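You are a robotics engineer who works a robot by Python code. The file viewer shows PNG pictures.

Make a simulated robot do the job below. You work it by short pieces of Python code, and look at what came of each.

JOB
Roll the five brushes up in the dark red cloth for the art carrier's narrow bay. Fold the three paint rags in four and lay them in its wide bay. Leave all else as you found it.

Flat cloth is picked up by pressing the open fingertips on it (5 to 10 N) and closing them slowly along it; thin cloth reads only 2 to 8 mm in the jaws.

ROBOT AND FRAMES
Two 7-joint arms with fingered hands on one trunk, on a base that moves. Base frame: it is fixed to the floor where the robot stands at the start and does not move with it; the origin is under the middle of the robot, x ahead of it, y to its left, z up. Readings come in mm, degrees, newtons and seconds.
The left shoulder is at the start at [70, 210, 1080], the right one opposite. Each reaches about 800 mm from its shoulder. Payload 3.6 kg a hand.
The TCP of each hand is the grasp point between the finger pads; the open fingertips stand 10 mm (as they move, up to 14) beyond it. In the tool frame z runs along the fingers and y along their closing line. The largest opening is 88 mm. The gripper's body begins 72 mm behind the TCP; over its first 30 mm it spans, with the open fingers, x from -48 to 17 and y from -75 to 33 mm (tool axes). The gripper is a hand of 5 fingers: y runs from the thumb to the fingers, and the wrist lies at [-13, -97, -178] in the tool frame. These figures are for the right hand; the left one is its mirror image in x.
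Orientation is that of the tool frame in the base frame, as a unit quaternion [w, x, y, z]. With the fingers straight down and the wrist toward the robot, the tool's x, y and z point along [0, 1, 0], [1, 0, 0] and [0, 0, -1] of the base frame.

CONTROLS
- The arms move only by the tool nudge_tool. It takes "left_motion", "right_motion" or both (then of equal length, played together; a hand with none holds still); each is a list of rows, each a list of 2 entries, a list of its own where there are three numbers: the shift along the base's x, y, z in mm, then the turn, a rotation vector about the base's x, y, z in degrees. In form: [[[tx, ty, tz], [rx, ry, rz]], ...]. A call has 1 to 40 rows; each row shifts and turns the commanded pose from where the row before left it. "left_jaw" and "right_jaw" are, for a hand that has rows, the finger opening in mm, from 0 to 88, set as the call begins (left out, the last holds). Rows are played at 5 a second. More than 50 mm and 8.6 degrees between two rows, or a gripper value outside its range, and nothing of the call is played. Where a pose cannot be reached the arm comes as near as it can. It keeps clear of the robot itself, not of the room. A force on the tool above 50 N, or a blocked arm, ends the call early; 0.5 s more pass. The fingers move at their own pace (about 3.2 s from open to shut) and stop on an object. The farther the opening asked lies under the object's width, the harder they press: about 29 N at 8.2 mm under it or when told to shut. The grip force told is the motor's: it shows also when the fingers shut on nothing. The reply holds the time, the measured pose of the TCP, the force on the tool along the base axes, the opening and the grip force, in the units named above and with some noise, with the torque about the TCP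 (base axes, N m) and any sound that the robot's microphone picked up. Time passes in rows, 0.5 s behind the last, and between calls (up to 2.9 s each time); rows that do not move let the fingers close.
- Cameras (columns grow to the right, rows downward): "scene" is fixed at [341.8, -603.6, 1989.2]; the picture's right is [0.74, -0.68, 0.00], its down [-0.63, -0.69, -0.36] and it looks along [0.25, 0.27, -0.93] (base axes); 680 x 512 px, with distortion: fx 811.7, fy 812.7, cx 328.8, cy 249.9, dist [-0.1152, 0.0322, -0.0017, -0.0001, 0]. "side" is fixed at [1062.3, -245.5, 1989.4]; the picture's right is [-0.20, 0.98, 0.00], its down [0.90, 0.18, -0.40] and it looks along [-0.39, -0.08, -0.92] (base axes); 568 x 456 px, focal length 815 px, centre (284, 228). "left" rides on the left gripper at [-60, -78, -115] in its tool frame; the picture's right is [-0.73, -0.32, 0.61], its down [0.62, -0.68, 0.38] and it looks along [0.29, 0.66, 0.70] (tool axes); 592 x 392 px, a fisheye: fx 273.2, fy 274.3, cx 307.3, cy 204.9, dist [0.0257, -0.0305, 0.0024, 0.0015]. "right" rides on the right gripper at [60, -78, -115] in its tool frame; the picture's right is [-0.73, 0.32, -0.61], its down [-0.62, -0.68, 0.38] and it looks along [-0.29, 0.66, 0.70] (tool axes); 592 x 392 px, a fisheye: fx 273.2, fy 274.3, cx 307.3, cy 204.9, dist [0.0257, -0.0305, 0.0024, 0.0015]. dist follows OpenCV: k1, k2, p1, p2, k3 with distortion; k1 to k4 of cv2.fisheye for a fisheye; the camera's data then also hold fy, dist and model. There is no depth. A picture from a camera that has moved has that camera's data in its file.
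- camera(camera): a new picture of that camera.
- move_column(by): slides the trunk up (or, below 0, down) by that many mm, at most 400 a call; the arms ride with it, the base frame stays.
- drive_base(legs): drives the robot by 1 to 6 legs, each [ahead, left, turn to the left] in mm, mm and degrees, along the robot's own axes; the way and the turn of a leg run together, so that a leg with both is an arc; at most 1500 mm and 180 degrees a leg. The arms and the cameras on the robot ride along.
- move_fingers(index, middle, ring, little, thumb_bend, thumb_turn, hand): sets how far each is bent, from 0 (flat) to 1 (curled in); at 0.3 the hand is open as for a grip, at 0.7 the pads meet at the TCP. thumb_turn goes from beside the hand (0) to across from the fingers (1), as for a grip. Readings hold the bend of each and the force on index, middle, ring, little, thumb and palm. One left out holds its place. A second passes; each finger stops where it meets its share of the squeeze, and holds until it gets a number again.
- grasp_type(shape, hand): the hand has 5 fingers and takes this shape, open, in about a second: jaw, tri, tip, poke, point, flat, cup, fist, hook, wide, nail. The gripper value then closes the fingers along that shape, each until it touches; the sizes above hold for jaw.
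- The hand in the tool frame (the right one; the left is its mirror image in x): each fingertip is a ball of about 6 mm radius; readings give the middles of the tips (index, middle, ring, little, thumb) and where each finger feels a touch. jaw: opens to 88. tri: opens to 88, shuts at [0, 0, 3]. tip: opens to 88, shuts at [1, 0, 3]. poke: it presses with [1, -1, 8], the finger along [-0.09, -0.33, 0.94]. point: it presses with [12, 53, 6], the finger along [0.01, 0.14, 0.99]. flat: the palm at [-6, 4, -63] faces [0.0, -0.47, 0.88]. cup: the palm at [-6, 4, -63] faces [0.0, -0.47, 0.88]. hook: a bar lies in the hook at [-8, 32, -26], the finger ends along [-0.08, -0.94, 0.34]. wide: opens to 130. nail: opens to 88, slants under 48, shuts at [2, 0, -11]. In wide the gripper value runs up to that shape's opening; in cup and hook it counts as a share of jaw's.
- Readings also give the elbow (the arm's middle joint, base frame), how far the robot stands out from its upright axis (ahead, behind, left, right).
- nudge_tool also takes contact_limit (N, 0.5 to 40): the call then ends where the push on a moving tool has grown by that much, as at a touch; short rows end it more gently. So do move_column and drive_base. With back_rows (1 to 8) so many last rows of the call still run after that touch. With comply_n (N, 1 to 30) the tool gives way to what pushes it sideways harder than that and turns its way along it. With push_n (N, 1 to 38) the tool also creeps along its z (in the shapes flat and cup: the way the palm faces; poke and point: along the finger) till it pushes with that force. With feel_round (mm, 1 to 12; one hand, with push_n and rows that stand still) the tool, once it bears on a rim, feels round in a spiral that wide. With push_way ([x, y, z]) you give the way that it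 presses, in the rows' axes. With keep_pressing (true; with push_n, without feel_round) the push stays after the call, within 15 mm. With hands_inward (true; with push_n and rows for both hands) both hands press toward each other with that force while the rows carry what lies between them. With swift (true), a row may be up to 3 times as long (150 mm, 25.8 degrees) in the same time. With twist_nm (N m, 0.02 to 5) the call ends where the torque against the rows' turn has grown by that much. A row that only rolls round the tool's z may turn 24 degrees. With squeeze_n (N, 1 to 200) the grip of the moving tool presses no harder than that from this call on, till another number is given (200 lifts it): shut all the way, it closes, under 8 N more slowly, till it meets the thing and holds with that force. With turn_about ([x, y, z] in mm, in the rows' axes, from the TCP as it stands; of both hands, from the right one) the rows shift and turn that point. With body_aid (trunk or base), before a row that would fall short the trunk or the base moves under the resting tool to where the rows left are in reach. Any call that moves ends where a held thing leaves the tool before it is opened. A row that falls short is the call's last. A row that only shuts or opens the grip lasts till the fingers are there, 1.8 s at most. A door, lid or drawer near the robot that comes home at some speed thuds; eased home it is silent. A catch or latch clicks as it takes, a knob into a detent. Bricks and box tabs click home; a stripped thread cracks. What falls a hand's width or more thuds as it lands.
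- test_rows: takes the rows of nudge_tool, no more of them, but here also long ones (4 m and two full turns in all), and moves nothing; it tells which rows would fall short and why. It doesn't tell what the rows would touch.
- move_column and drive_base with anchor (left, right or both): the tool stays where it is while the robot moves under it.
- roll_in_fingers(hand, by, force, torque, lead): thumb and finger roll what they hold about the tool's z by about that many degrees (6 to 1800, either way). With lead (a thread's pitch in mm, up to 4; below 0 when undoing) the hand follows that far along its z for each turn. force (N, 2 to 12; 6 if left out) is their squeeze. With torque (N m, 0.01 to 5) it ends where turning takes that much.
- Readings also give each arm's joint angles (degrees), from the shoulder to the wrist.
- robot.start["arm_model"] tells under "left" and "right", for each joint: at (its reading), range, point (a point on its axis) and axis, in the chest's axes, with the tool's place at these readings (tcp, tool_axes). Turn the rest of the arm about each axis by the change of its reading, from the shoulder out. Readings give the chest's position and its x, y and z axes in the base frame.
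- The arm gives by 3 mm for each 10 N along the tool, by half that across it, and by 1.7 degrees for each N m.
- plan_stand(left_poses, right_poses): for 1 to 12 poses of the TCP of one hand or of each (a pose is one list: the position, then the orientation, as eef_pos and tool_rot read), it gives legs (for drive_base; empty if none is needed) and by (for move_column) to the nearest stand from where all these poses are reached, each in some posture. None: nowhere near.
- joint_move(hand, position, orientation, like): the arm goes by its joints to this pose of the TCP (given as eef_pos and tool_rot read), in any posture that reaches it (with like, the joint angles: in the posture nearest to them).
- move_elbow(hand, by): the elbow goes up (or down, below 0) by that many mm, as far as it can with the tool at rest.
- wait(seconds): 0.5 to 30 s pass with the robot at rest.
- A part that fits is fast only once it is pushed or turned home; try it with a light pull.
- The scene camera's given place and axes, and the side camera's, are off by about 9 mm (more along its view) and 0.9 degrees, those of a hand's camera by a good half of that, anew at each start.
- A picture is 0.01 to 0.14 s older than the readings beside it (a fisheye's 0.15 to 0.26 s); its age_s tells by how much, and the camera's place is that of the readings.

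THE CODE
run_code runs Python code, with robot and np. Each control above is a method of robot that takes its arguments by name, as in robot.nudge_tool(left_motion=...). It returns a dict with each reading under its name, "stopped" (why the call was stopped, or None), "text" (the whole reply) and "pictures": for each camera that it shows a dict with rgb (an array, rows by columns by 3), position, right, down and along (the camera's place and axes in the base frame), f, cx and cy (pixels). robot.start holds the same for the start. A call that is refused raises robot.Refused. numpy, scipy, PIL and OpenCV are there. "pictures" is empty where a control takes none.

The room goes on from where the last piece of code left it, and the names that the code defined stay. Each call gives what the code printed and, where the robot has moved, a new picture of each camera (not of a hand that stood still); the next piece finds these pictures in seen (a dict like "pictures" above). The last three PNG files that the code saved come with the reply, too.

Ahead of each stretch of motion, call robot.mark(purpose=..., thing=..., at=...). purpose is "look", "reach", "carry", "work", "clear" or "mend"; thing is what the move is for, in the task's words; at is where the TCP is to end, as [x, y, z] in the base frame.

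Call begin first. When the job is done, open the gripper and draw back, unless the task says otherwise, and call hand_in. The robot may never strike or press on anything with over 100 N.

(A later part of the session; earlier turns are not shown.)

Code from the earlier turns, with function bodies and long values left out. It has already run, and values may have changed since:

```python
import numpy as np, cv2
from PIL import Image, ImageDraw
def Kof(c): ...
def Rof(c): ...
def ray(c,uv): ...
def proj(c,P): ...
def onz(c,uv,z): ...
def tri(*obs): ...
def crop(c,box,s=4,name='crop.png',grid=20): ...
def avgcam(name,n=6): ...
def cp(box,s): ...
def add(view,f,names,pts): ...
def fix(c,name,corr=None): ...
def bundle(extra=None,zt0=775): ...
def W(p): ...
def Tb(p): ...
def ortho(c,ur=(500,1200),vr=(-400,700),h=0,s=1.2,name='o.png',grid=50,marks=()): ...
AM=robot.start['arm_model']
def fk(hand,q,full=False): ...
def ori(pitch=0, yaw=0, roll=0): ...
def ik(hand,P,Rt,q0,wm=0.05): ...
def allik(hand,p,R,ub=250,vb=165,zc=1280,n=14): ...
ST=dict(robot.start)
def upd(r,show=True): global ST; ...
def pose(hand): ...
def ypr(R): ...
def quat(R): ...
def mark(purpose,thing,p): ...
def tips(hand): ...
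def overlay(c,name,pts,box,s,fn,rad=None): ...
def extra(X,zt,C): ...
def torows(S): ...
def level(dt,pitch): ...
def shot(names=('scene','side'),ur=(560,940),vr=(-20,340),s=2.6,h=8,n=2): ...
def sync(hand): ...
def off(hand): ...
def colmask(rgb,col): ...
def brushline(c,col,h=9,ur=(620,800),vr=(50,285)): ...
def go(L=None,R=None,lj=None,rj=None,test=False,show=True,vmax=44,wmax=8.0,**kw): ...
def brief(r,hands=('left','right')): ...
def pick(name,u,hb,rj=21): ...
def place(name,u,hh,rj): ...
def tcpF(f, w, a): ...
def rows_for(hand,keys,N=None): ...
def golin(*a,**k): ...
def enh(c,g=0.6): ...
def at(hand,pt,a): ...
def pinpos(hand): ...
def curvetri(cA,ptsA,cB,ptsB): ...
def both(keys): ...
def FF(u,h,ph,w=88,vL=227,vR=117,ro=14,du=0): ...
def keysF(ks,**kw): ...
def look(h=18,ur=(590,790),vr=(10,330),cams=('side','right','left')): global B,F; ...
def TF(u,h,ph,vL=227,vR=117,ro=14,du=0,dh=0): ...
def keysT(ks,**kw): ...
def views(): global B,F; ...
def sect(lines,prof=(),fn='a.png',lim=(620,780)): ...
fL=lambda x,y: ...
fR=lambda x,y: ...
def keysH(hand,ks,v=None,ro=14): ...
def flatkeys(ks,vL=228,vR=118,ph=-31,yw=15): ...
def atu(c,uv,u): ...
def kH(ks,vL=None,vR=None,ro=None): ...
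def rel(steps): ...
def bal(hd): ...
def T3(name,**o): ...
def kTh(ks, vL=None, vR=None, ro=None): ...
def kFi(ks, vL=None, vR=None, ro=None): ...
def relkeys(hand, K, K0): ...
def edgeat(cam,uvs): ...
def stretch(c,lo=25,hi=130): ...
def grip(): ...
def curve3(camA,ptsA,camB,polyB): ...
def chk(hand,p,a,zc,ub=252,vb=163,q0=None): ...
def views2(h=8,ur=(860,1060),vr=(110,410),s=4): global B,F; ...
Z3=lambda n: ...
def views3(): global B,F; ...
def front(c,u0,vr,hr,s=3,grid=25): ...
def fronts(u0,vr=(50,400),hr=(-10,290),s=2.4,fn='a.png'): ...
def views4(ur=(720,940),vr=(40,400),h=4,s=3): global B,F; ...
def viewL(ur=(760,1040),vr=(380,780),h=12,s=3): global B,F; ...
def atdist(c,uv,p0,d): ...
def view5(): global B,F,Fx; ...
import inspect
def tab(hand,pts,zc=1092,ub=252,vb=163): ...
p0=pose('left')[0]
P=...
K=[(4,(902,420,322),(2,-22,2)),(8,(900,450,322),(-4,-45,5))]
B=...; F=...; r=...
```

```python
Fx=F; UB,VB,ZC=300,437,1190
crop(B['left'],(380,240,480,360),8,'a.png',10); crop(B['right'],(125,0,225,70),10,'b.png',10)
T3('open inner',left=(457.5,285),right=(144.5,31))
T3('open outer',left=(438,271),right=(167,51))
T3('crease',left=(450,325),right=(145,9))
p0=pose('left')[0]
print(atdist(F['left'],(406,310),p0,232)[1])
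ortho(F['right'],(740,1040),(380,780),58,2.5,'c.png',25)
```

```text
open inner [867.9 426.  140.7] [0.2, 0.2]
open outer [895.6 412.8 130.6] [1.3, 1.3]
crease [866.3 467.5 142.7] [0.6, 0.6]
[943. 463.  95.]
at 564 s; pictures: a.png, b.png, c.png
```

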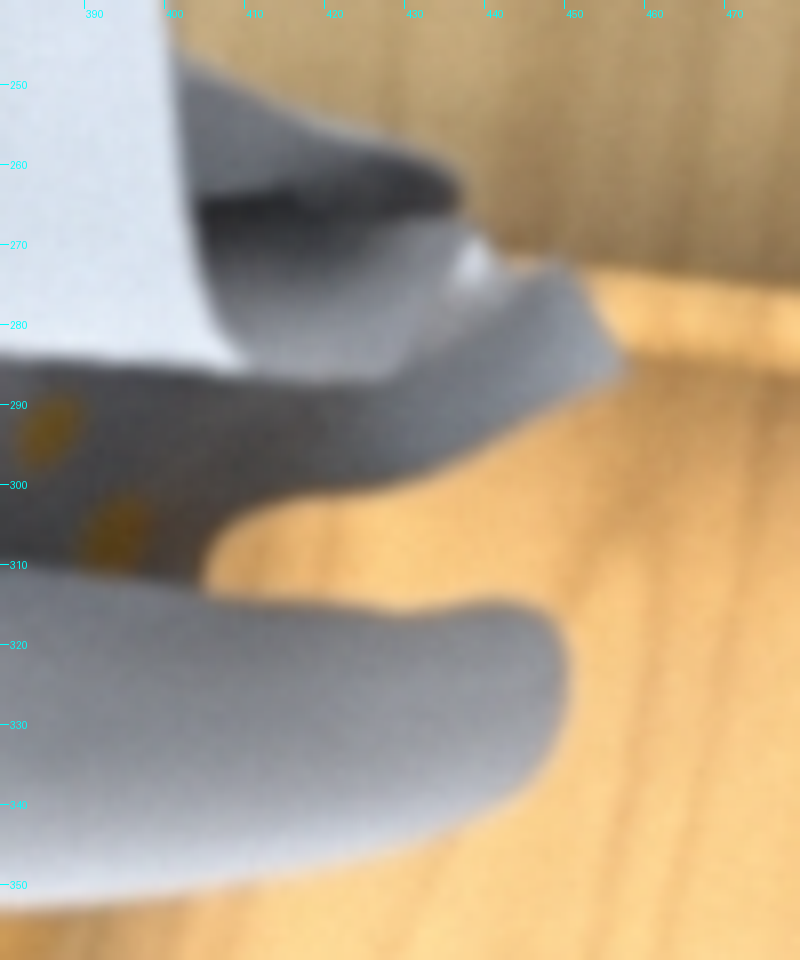

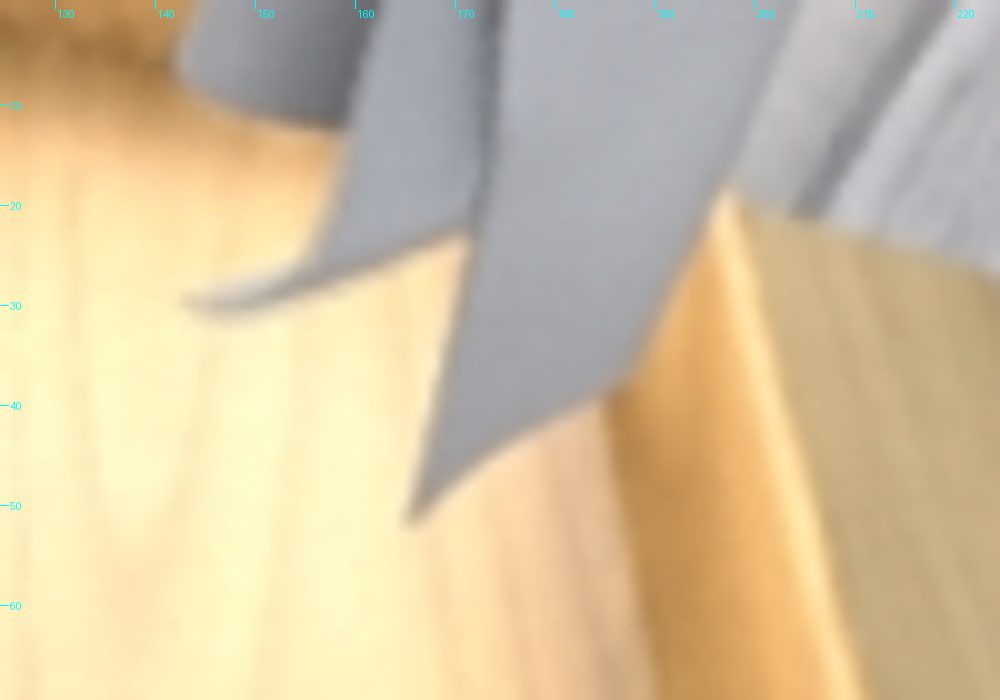

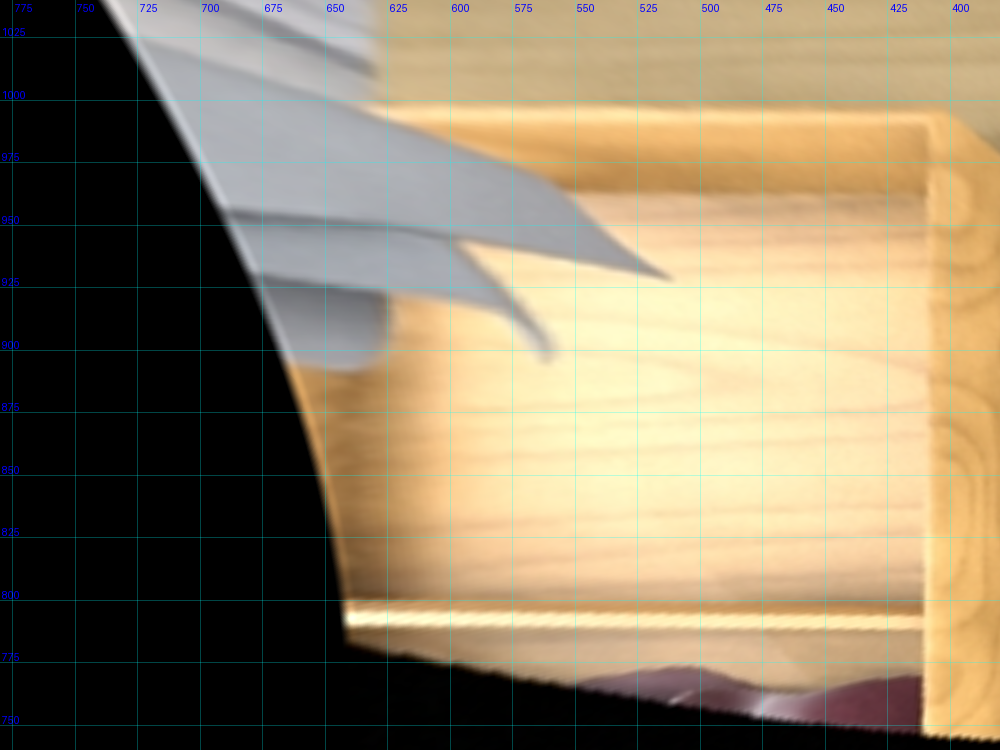

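```python
K=[(5,(903,458,275),(-2,-82,7)),(10,(905,462,218),(0,-114,8)),(13,(897,478,198),(0,-113,7)),(16,(884,510,184),(0,-105,4)),(20,(878,560,170),(0,-95,1))]
r=go(L=K,test=True)
if 'every row' in r['text']:
    mark('work','grey paint rag',K[-1][1])
    r=go(L=K)
    B={k:avgcam(k,3) for k in ('left','right')}; F={k:fix(B[k],k) for k in B}
    Image.fromarray(enh(B['left'],.9)['rgb']).resize((1480,980),Image.BICUBIC).save('c.png')
    crop(B['right'],(20,0,260,150),5,'b.png',20)
```

```text
25 every row is in reach
left fingertips at the last pose, as now bent (base frame): [[998.0, 271.0, 962.0], [1011.0, 268.0, 963.0], [1027.0, 265.0, 966.0], [1038.0, 261.0, 977.0], [1007.0, 282.0, 964.0]]
t 570.2 stopped None
 L p [877.6 560.3 170.3] pyr [  0.1 -95.3   1.1] F [ 0.2 -0.8  0.7] w 0.0 g 28.6 ff [0.1, 0.1, 0.0, 0.1, 0.0, 0.1] q [89, 34, -96, 69, 126, -66, -70] touch None
at 570 s; pictures: scene, left, side, c.png, b.png
```

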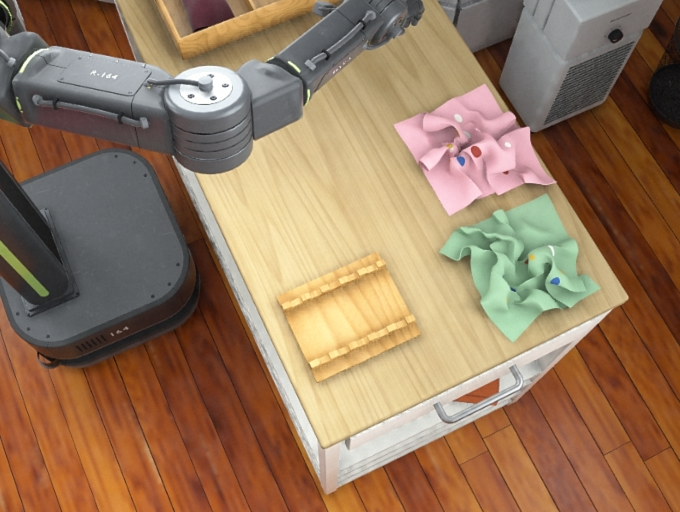

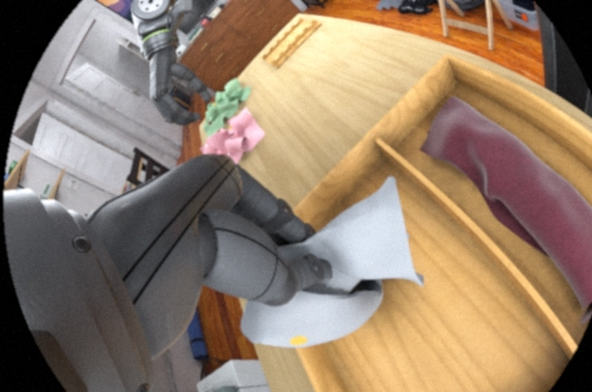

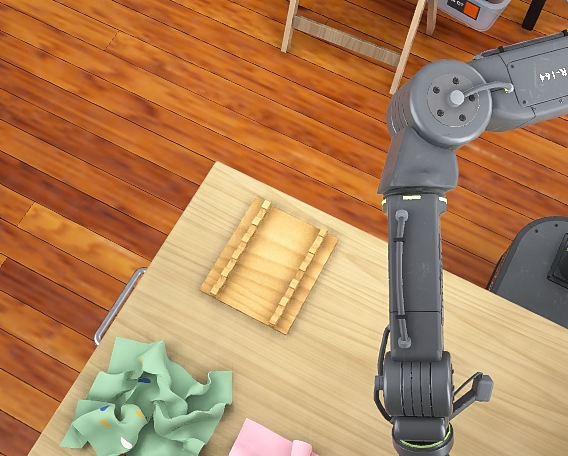

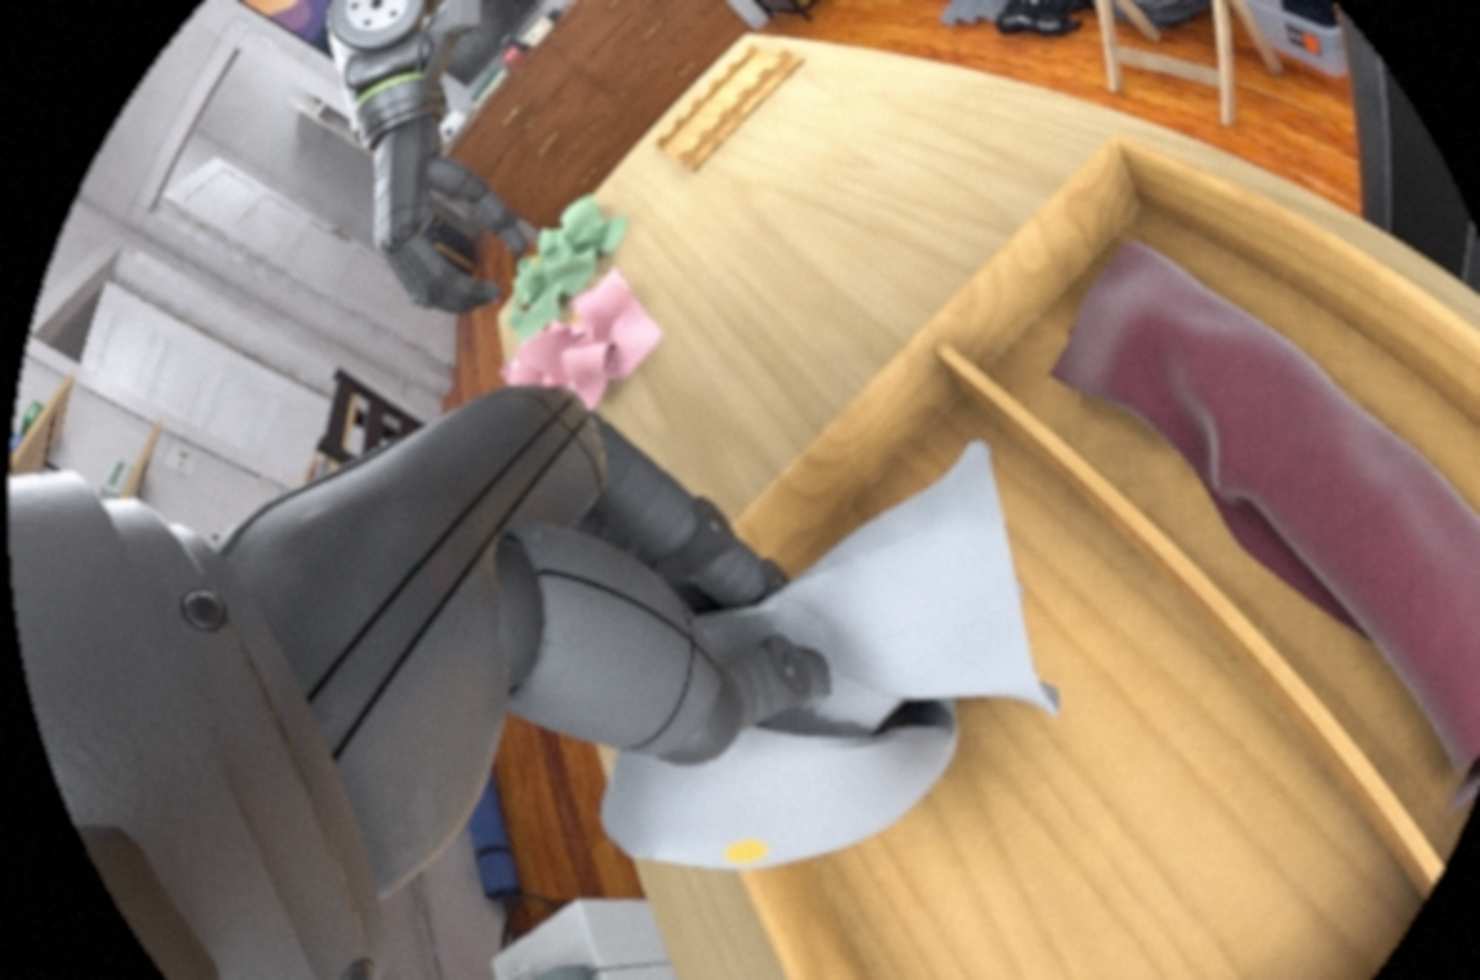

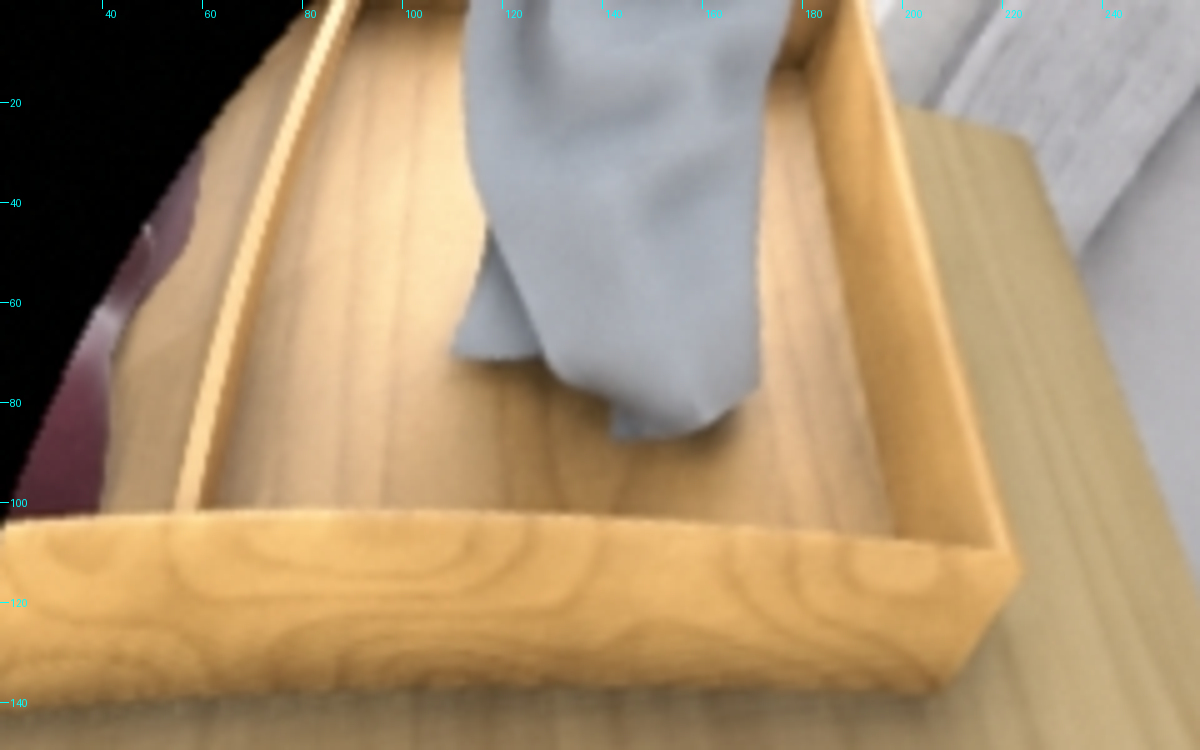

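```python
a=[ortho(F[k],(780,1010),(420,740),14,3,None,25) for k in ('right','left')]
im=Image.new('RGB',(a[0].width,a[0].height*2)); im.paste(a[0],(0,0)); im.paste(a[1],(0,a[0].height)); im.save('a.png')
crop(B['left'],(230,230,440,370),6,'b.png',20)
```

```text
at 570 s; pictures: a.png, b.png
```

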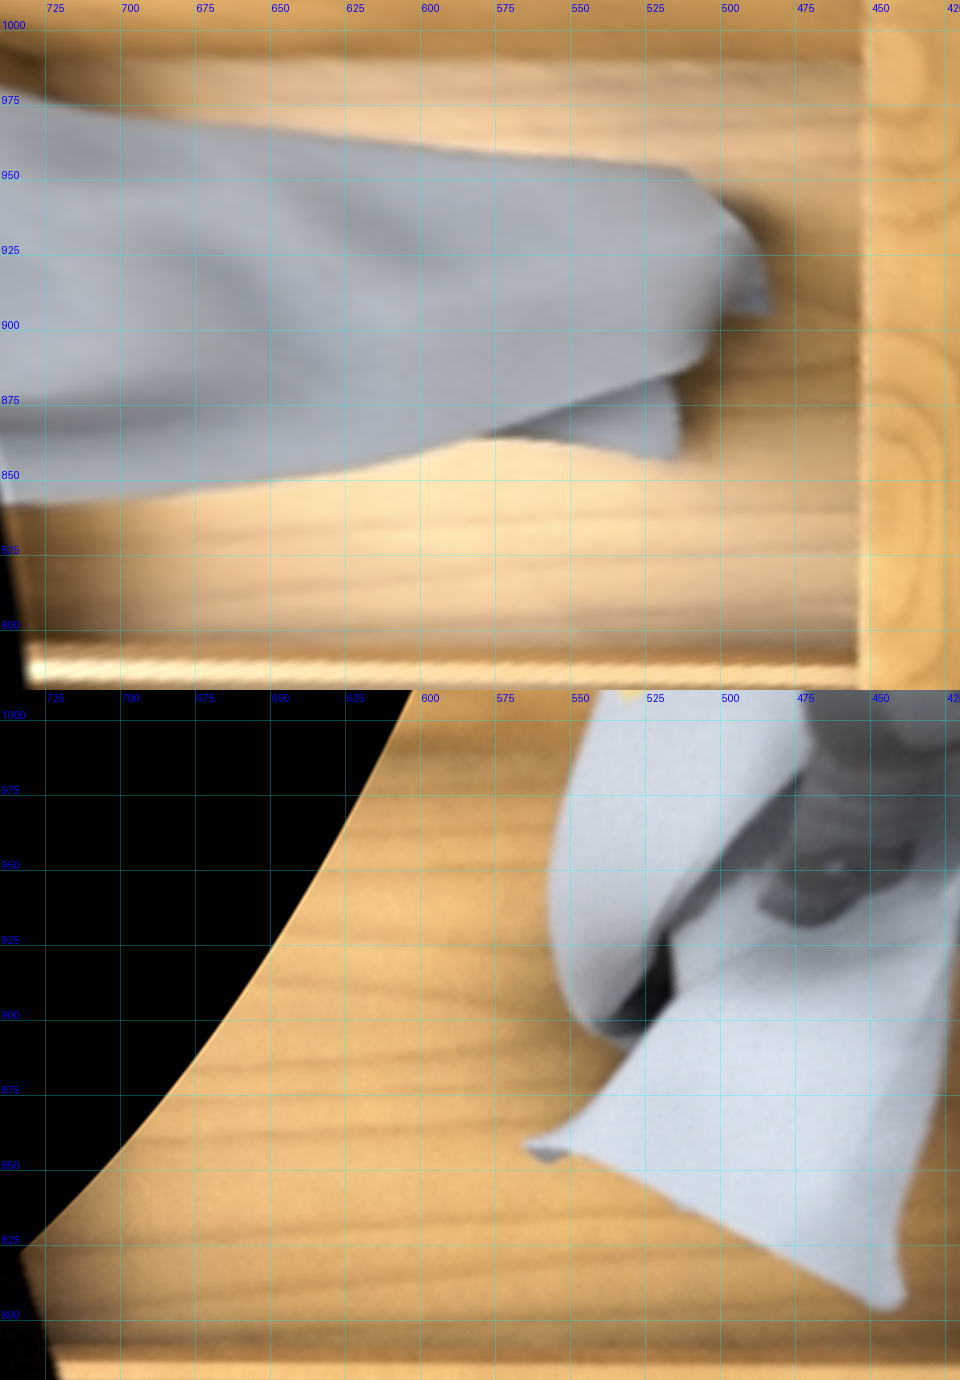

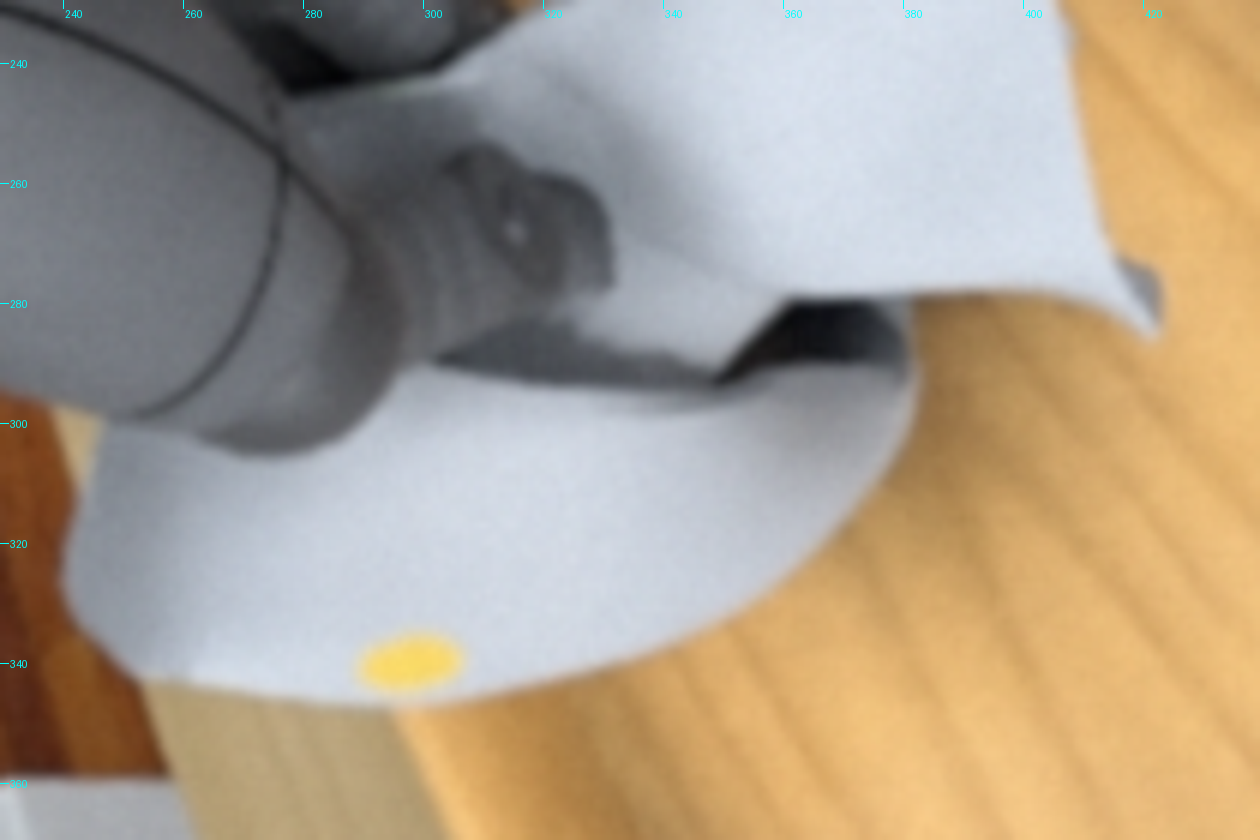

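```python
def lookbay(ur=(780,1010),vr=(420,740),h=14):
    global B,F,Fx
    B={k:avgcam(k,3) for k in ('left','right')}; F={k:fix(B[k],k) for k in B}; Fx=F
    a=[ortho(F[k],ur,vr,h,3,None,25) for k in ('right','left')]
    im=Image.new('RGB',(a[0].width,a[0].height*2)); im.paste(a[0],(0,0)); im.paste(a[1],(0,a[0].height)); im.save('a.png')
    Image.fromarray(enh(B['left'],.9)['rgb']).resize((1184,784),Image.BICUBIC).save('c.png')
    crop(B['right'],(20,0,260,150),5,'b.png',20)
K=[(2,(860,560,172),(0,-95,1)),(7,(808,562,176),(0,-95,1))]
r=go(L=K,test=True)
if 'every row' in r['text']:
    mark('mend','grey paint rag',K[-1][1])
    r=go(L=K); lookbay()
```

```text
7 every row is in reach
left fingertips at the last pose, as now bent (base frame): [[932.0, 294.0, 968.0], [945.0, 291.0, 970.0], [961.0, 289.0, 973.0], [972.0, 284.0, 983.0], [940.0, 305.0, 970.0]]
t 572.0 stopped None
 L p [807.9 563.  176.3] pyr [  0.1 -95.3   1.3] F [1.2 0.2 0.3] w 0.0 g 29.0 ff [0.1, 0.0, 0.0, 0.1, 0.0, 0.0] q [91, 46, -98, 93, 121, -60, -59] touch None
at 572 s; pictures: scene, left, side, a.png, c.png, b.png
```

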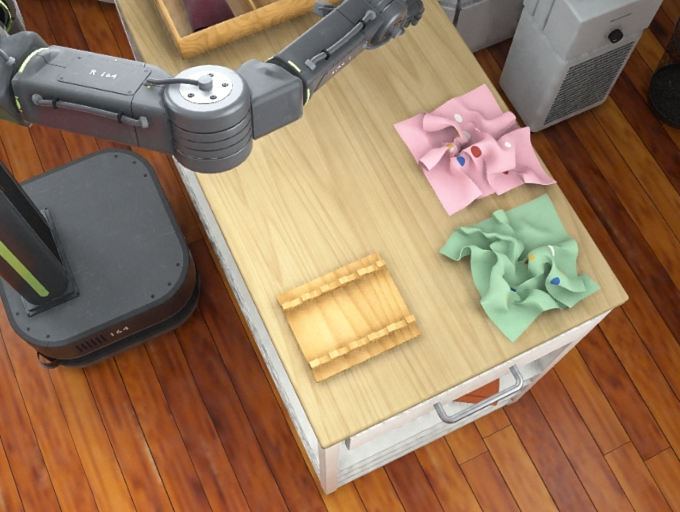

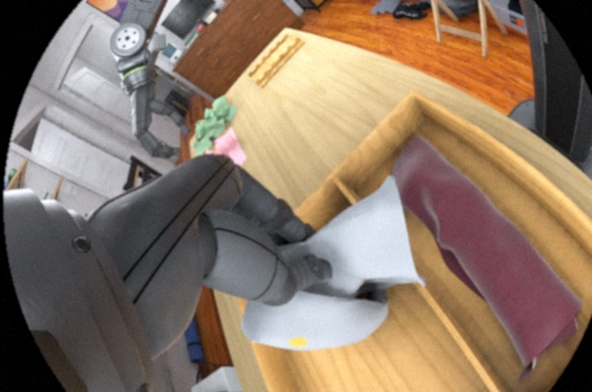

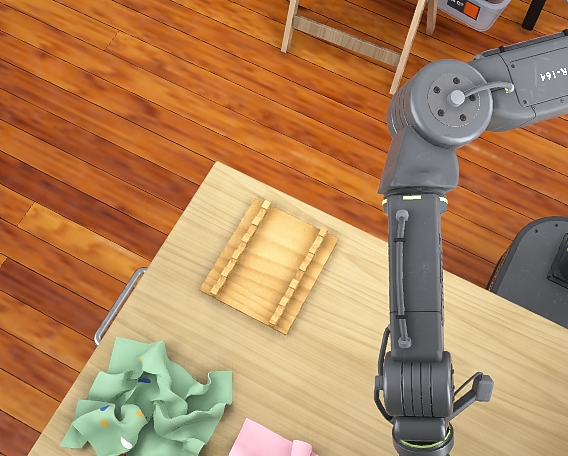

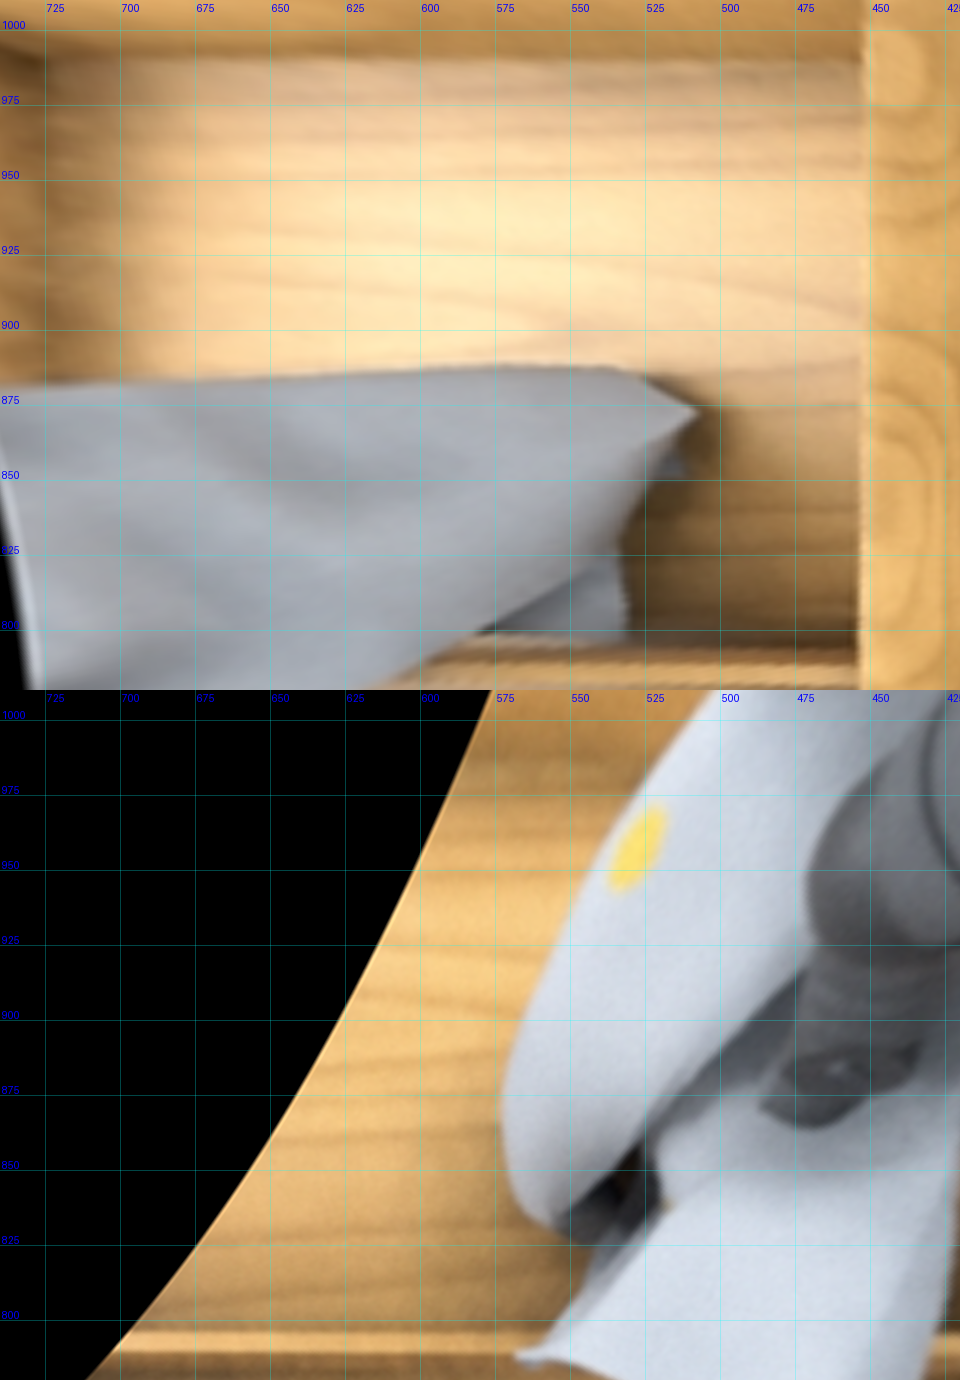

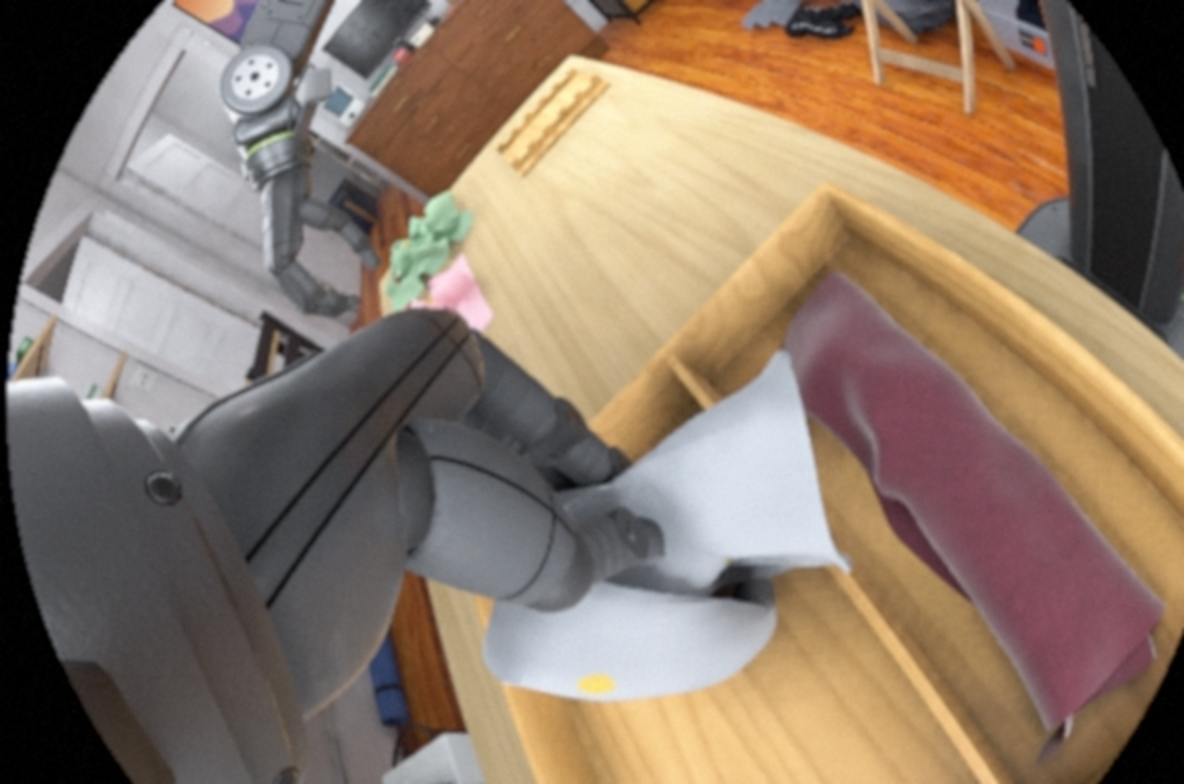

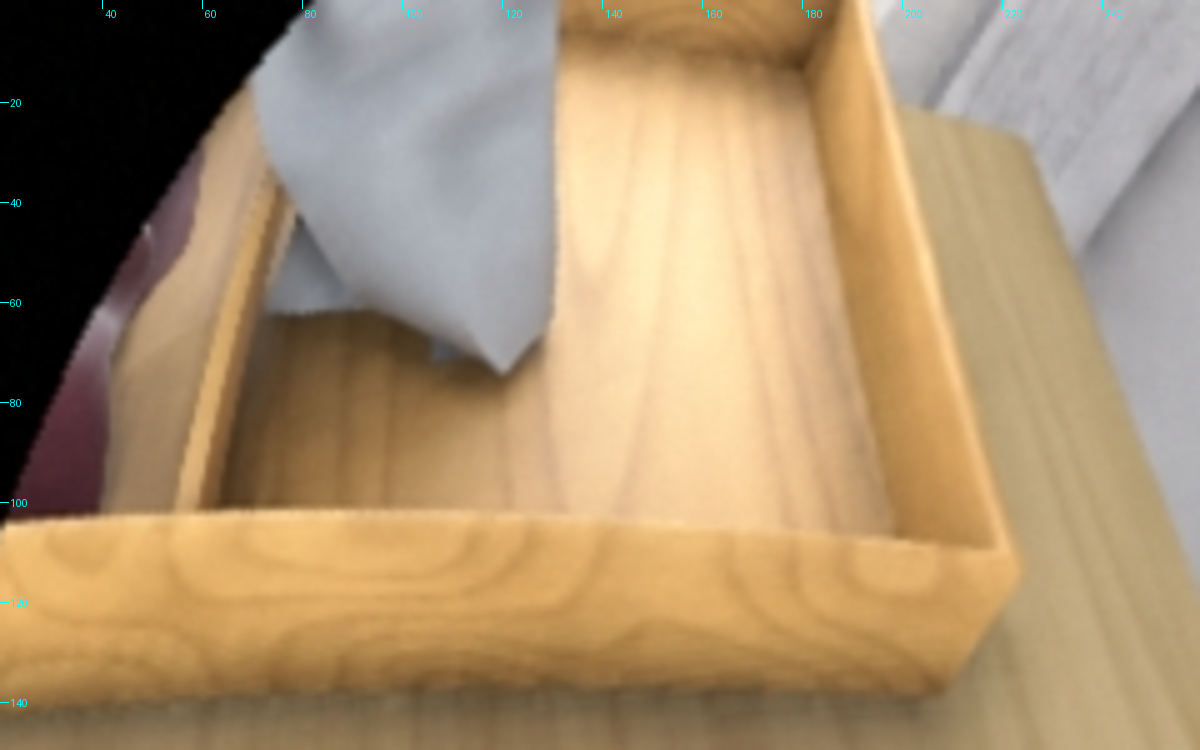

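```python
KL=[(3,(825,550,232),(0,-97,2)),(6,(845,470,272),(0,-102,4)),(9,(846,372,268),(0,-108,6)),(12,(848,340,205),(0,-110,6)),(15,(868,308,165),(0,-106,4)),(18,(882,272,128),(0,-98,2)),(20,(886,248,108),(0,-92,0))]
KR=[(5,(915,140,172),(-7,40,0)),(12,(895,50,165),(-14,42,0)),(20,(895,50,165),(-14,42,0))]
r=go(L=KL,R=KR,test=True)
if 'every row' in r['text']:
    mark('mend','grey paint rag',KL[-1][1])
    r=go(L=KL,R=KR); views4((760,1000),(150,450),4,3)
```

```text
20 left hand would fall short: row 18, 19, 20 (row 18: joint 2 at its end (1 is at the shoulder); short by 14.0 mm and 2.0 degrees; no clear posture reaches the last pose from here; it does with the base 100.0 mm ahead and 0.0 to the left; it does with the tool turned by [-10.0, -28.0, 0.0] degrees about the base axes; with body_aid the robot looks for a place from which the rows are in reach)
left fingertips at the last pose, as now bent (base frame): [[913.0, -29.0, 900.0], [926.0, -32.0, 901.0], [943.0, -32.0, 904.0], [954.0, -37.0, 914.0], [920.0, -18.0, 902.0]]
right fingertips at the last pose, as now bent (base frame): [[885.0, -205.0, 963.0], [891.0, -218.0, 963.0], [897.0, -230.0, 967.0], [901.0, -243.0, 976.0], [851.0, -226.0, 954.0]]
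at 572 s; pictures: scene, side
```

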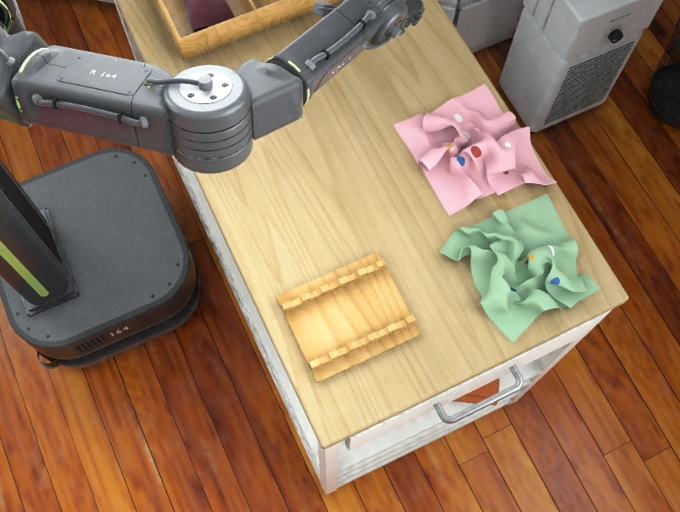

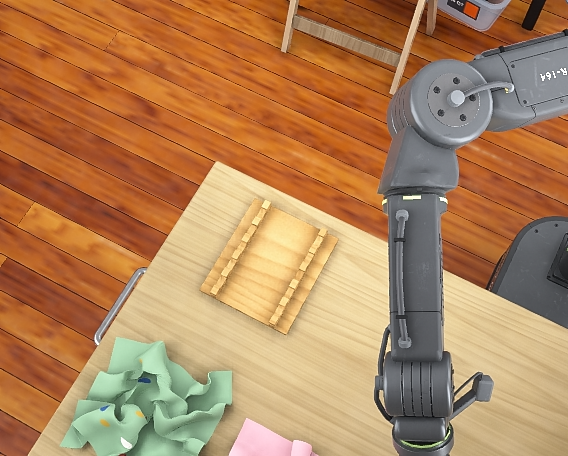

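```python
KL=[(3,(825,550,232),(0,-97,2)),(6,(842,470,272),(0,-102,4)),(9,(842,372,268),(-3,-108,6)),(12,(844,342,205),(-8,-110,6)),(15,(860,310,165),(-16,-106,5)),(18,(872,276,128),(-25,-98,4)),(20,(876,254,108),(-30,-92,3))]
r=go(L=KL,R=KR,test=True)
if 'every row' in r['text']:
    mark('mend','grey paint rag',KL[-1][1])
    r=go(L=KL,R=KR); views4((760,1000),(150,450),4,3)
```

```text
20 every row is in reach
left fingertips at the last pose, as now bent (base frame): [[905.0, -22.0, 904.0], [918.0, -24.0, 904.0], [935.0, -24.0, 905.0], [948.0, -23.0, 915.0], [912.0, -12.0, 899.0]]
right fingertips at the last pose, as now bent (base frame): [[885.0, -205.0, 963.0], [891.0, -218.0, 963.0], [897.0, -230.0, 967.0], [901.0, -243.0, 976.0], [851.0, -226.0, 954.0]]
t 577.6 stopped None
 L p [876.1 254.7 108.4] pyr [-30.  -92.    2.9] F [ 0.6 -1.6  1.1] w 0.0 g 28.7 ff [0.1, 0.0, 0.1, 0.0, 0.1, 0.0] q [67, -4, -78, 37, 134, -48, -86] touch None
 R p [894.5  50.1 164.8] pyr [-13.6  42.    0.1] F [ 0.3 -0.   0.3] w 28.8 g 0.2 ff [0.1, 0.1, 0.0, 0.1, 0.0, 0.0] q [86, 67, -98, 72, 136, -43, -61] touch None
at 578 s; pictures: scene, right, left, side, c.png, b.png, a.png
```

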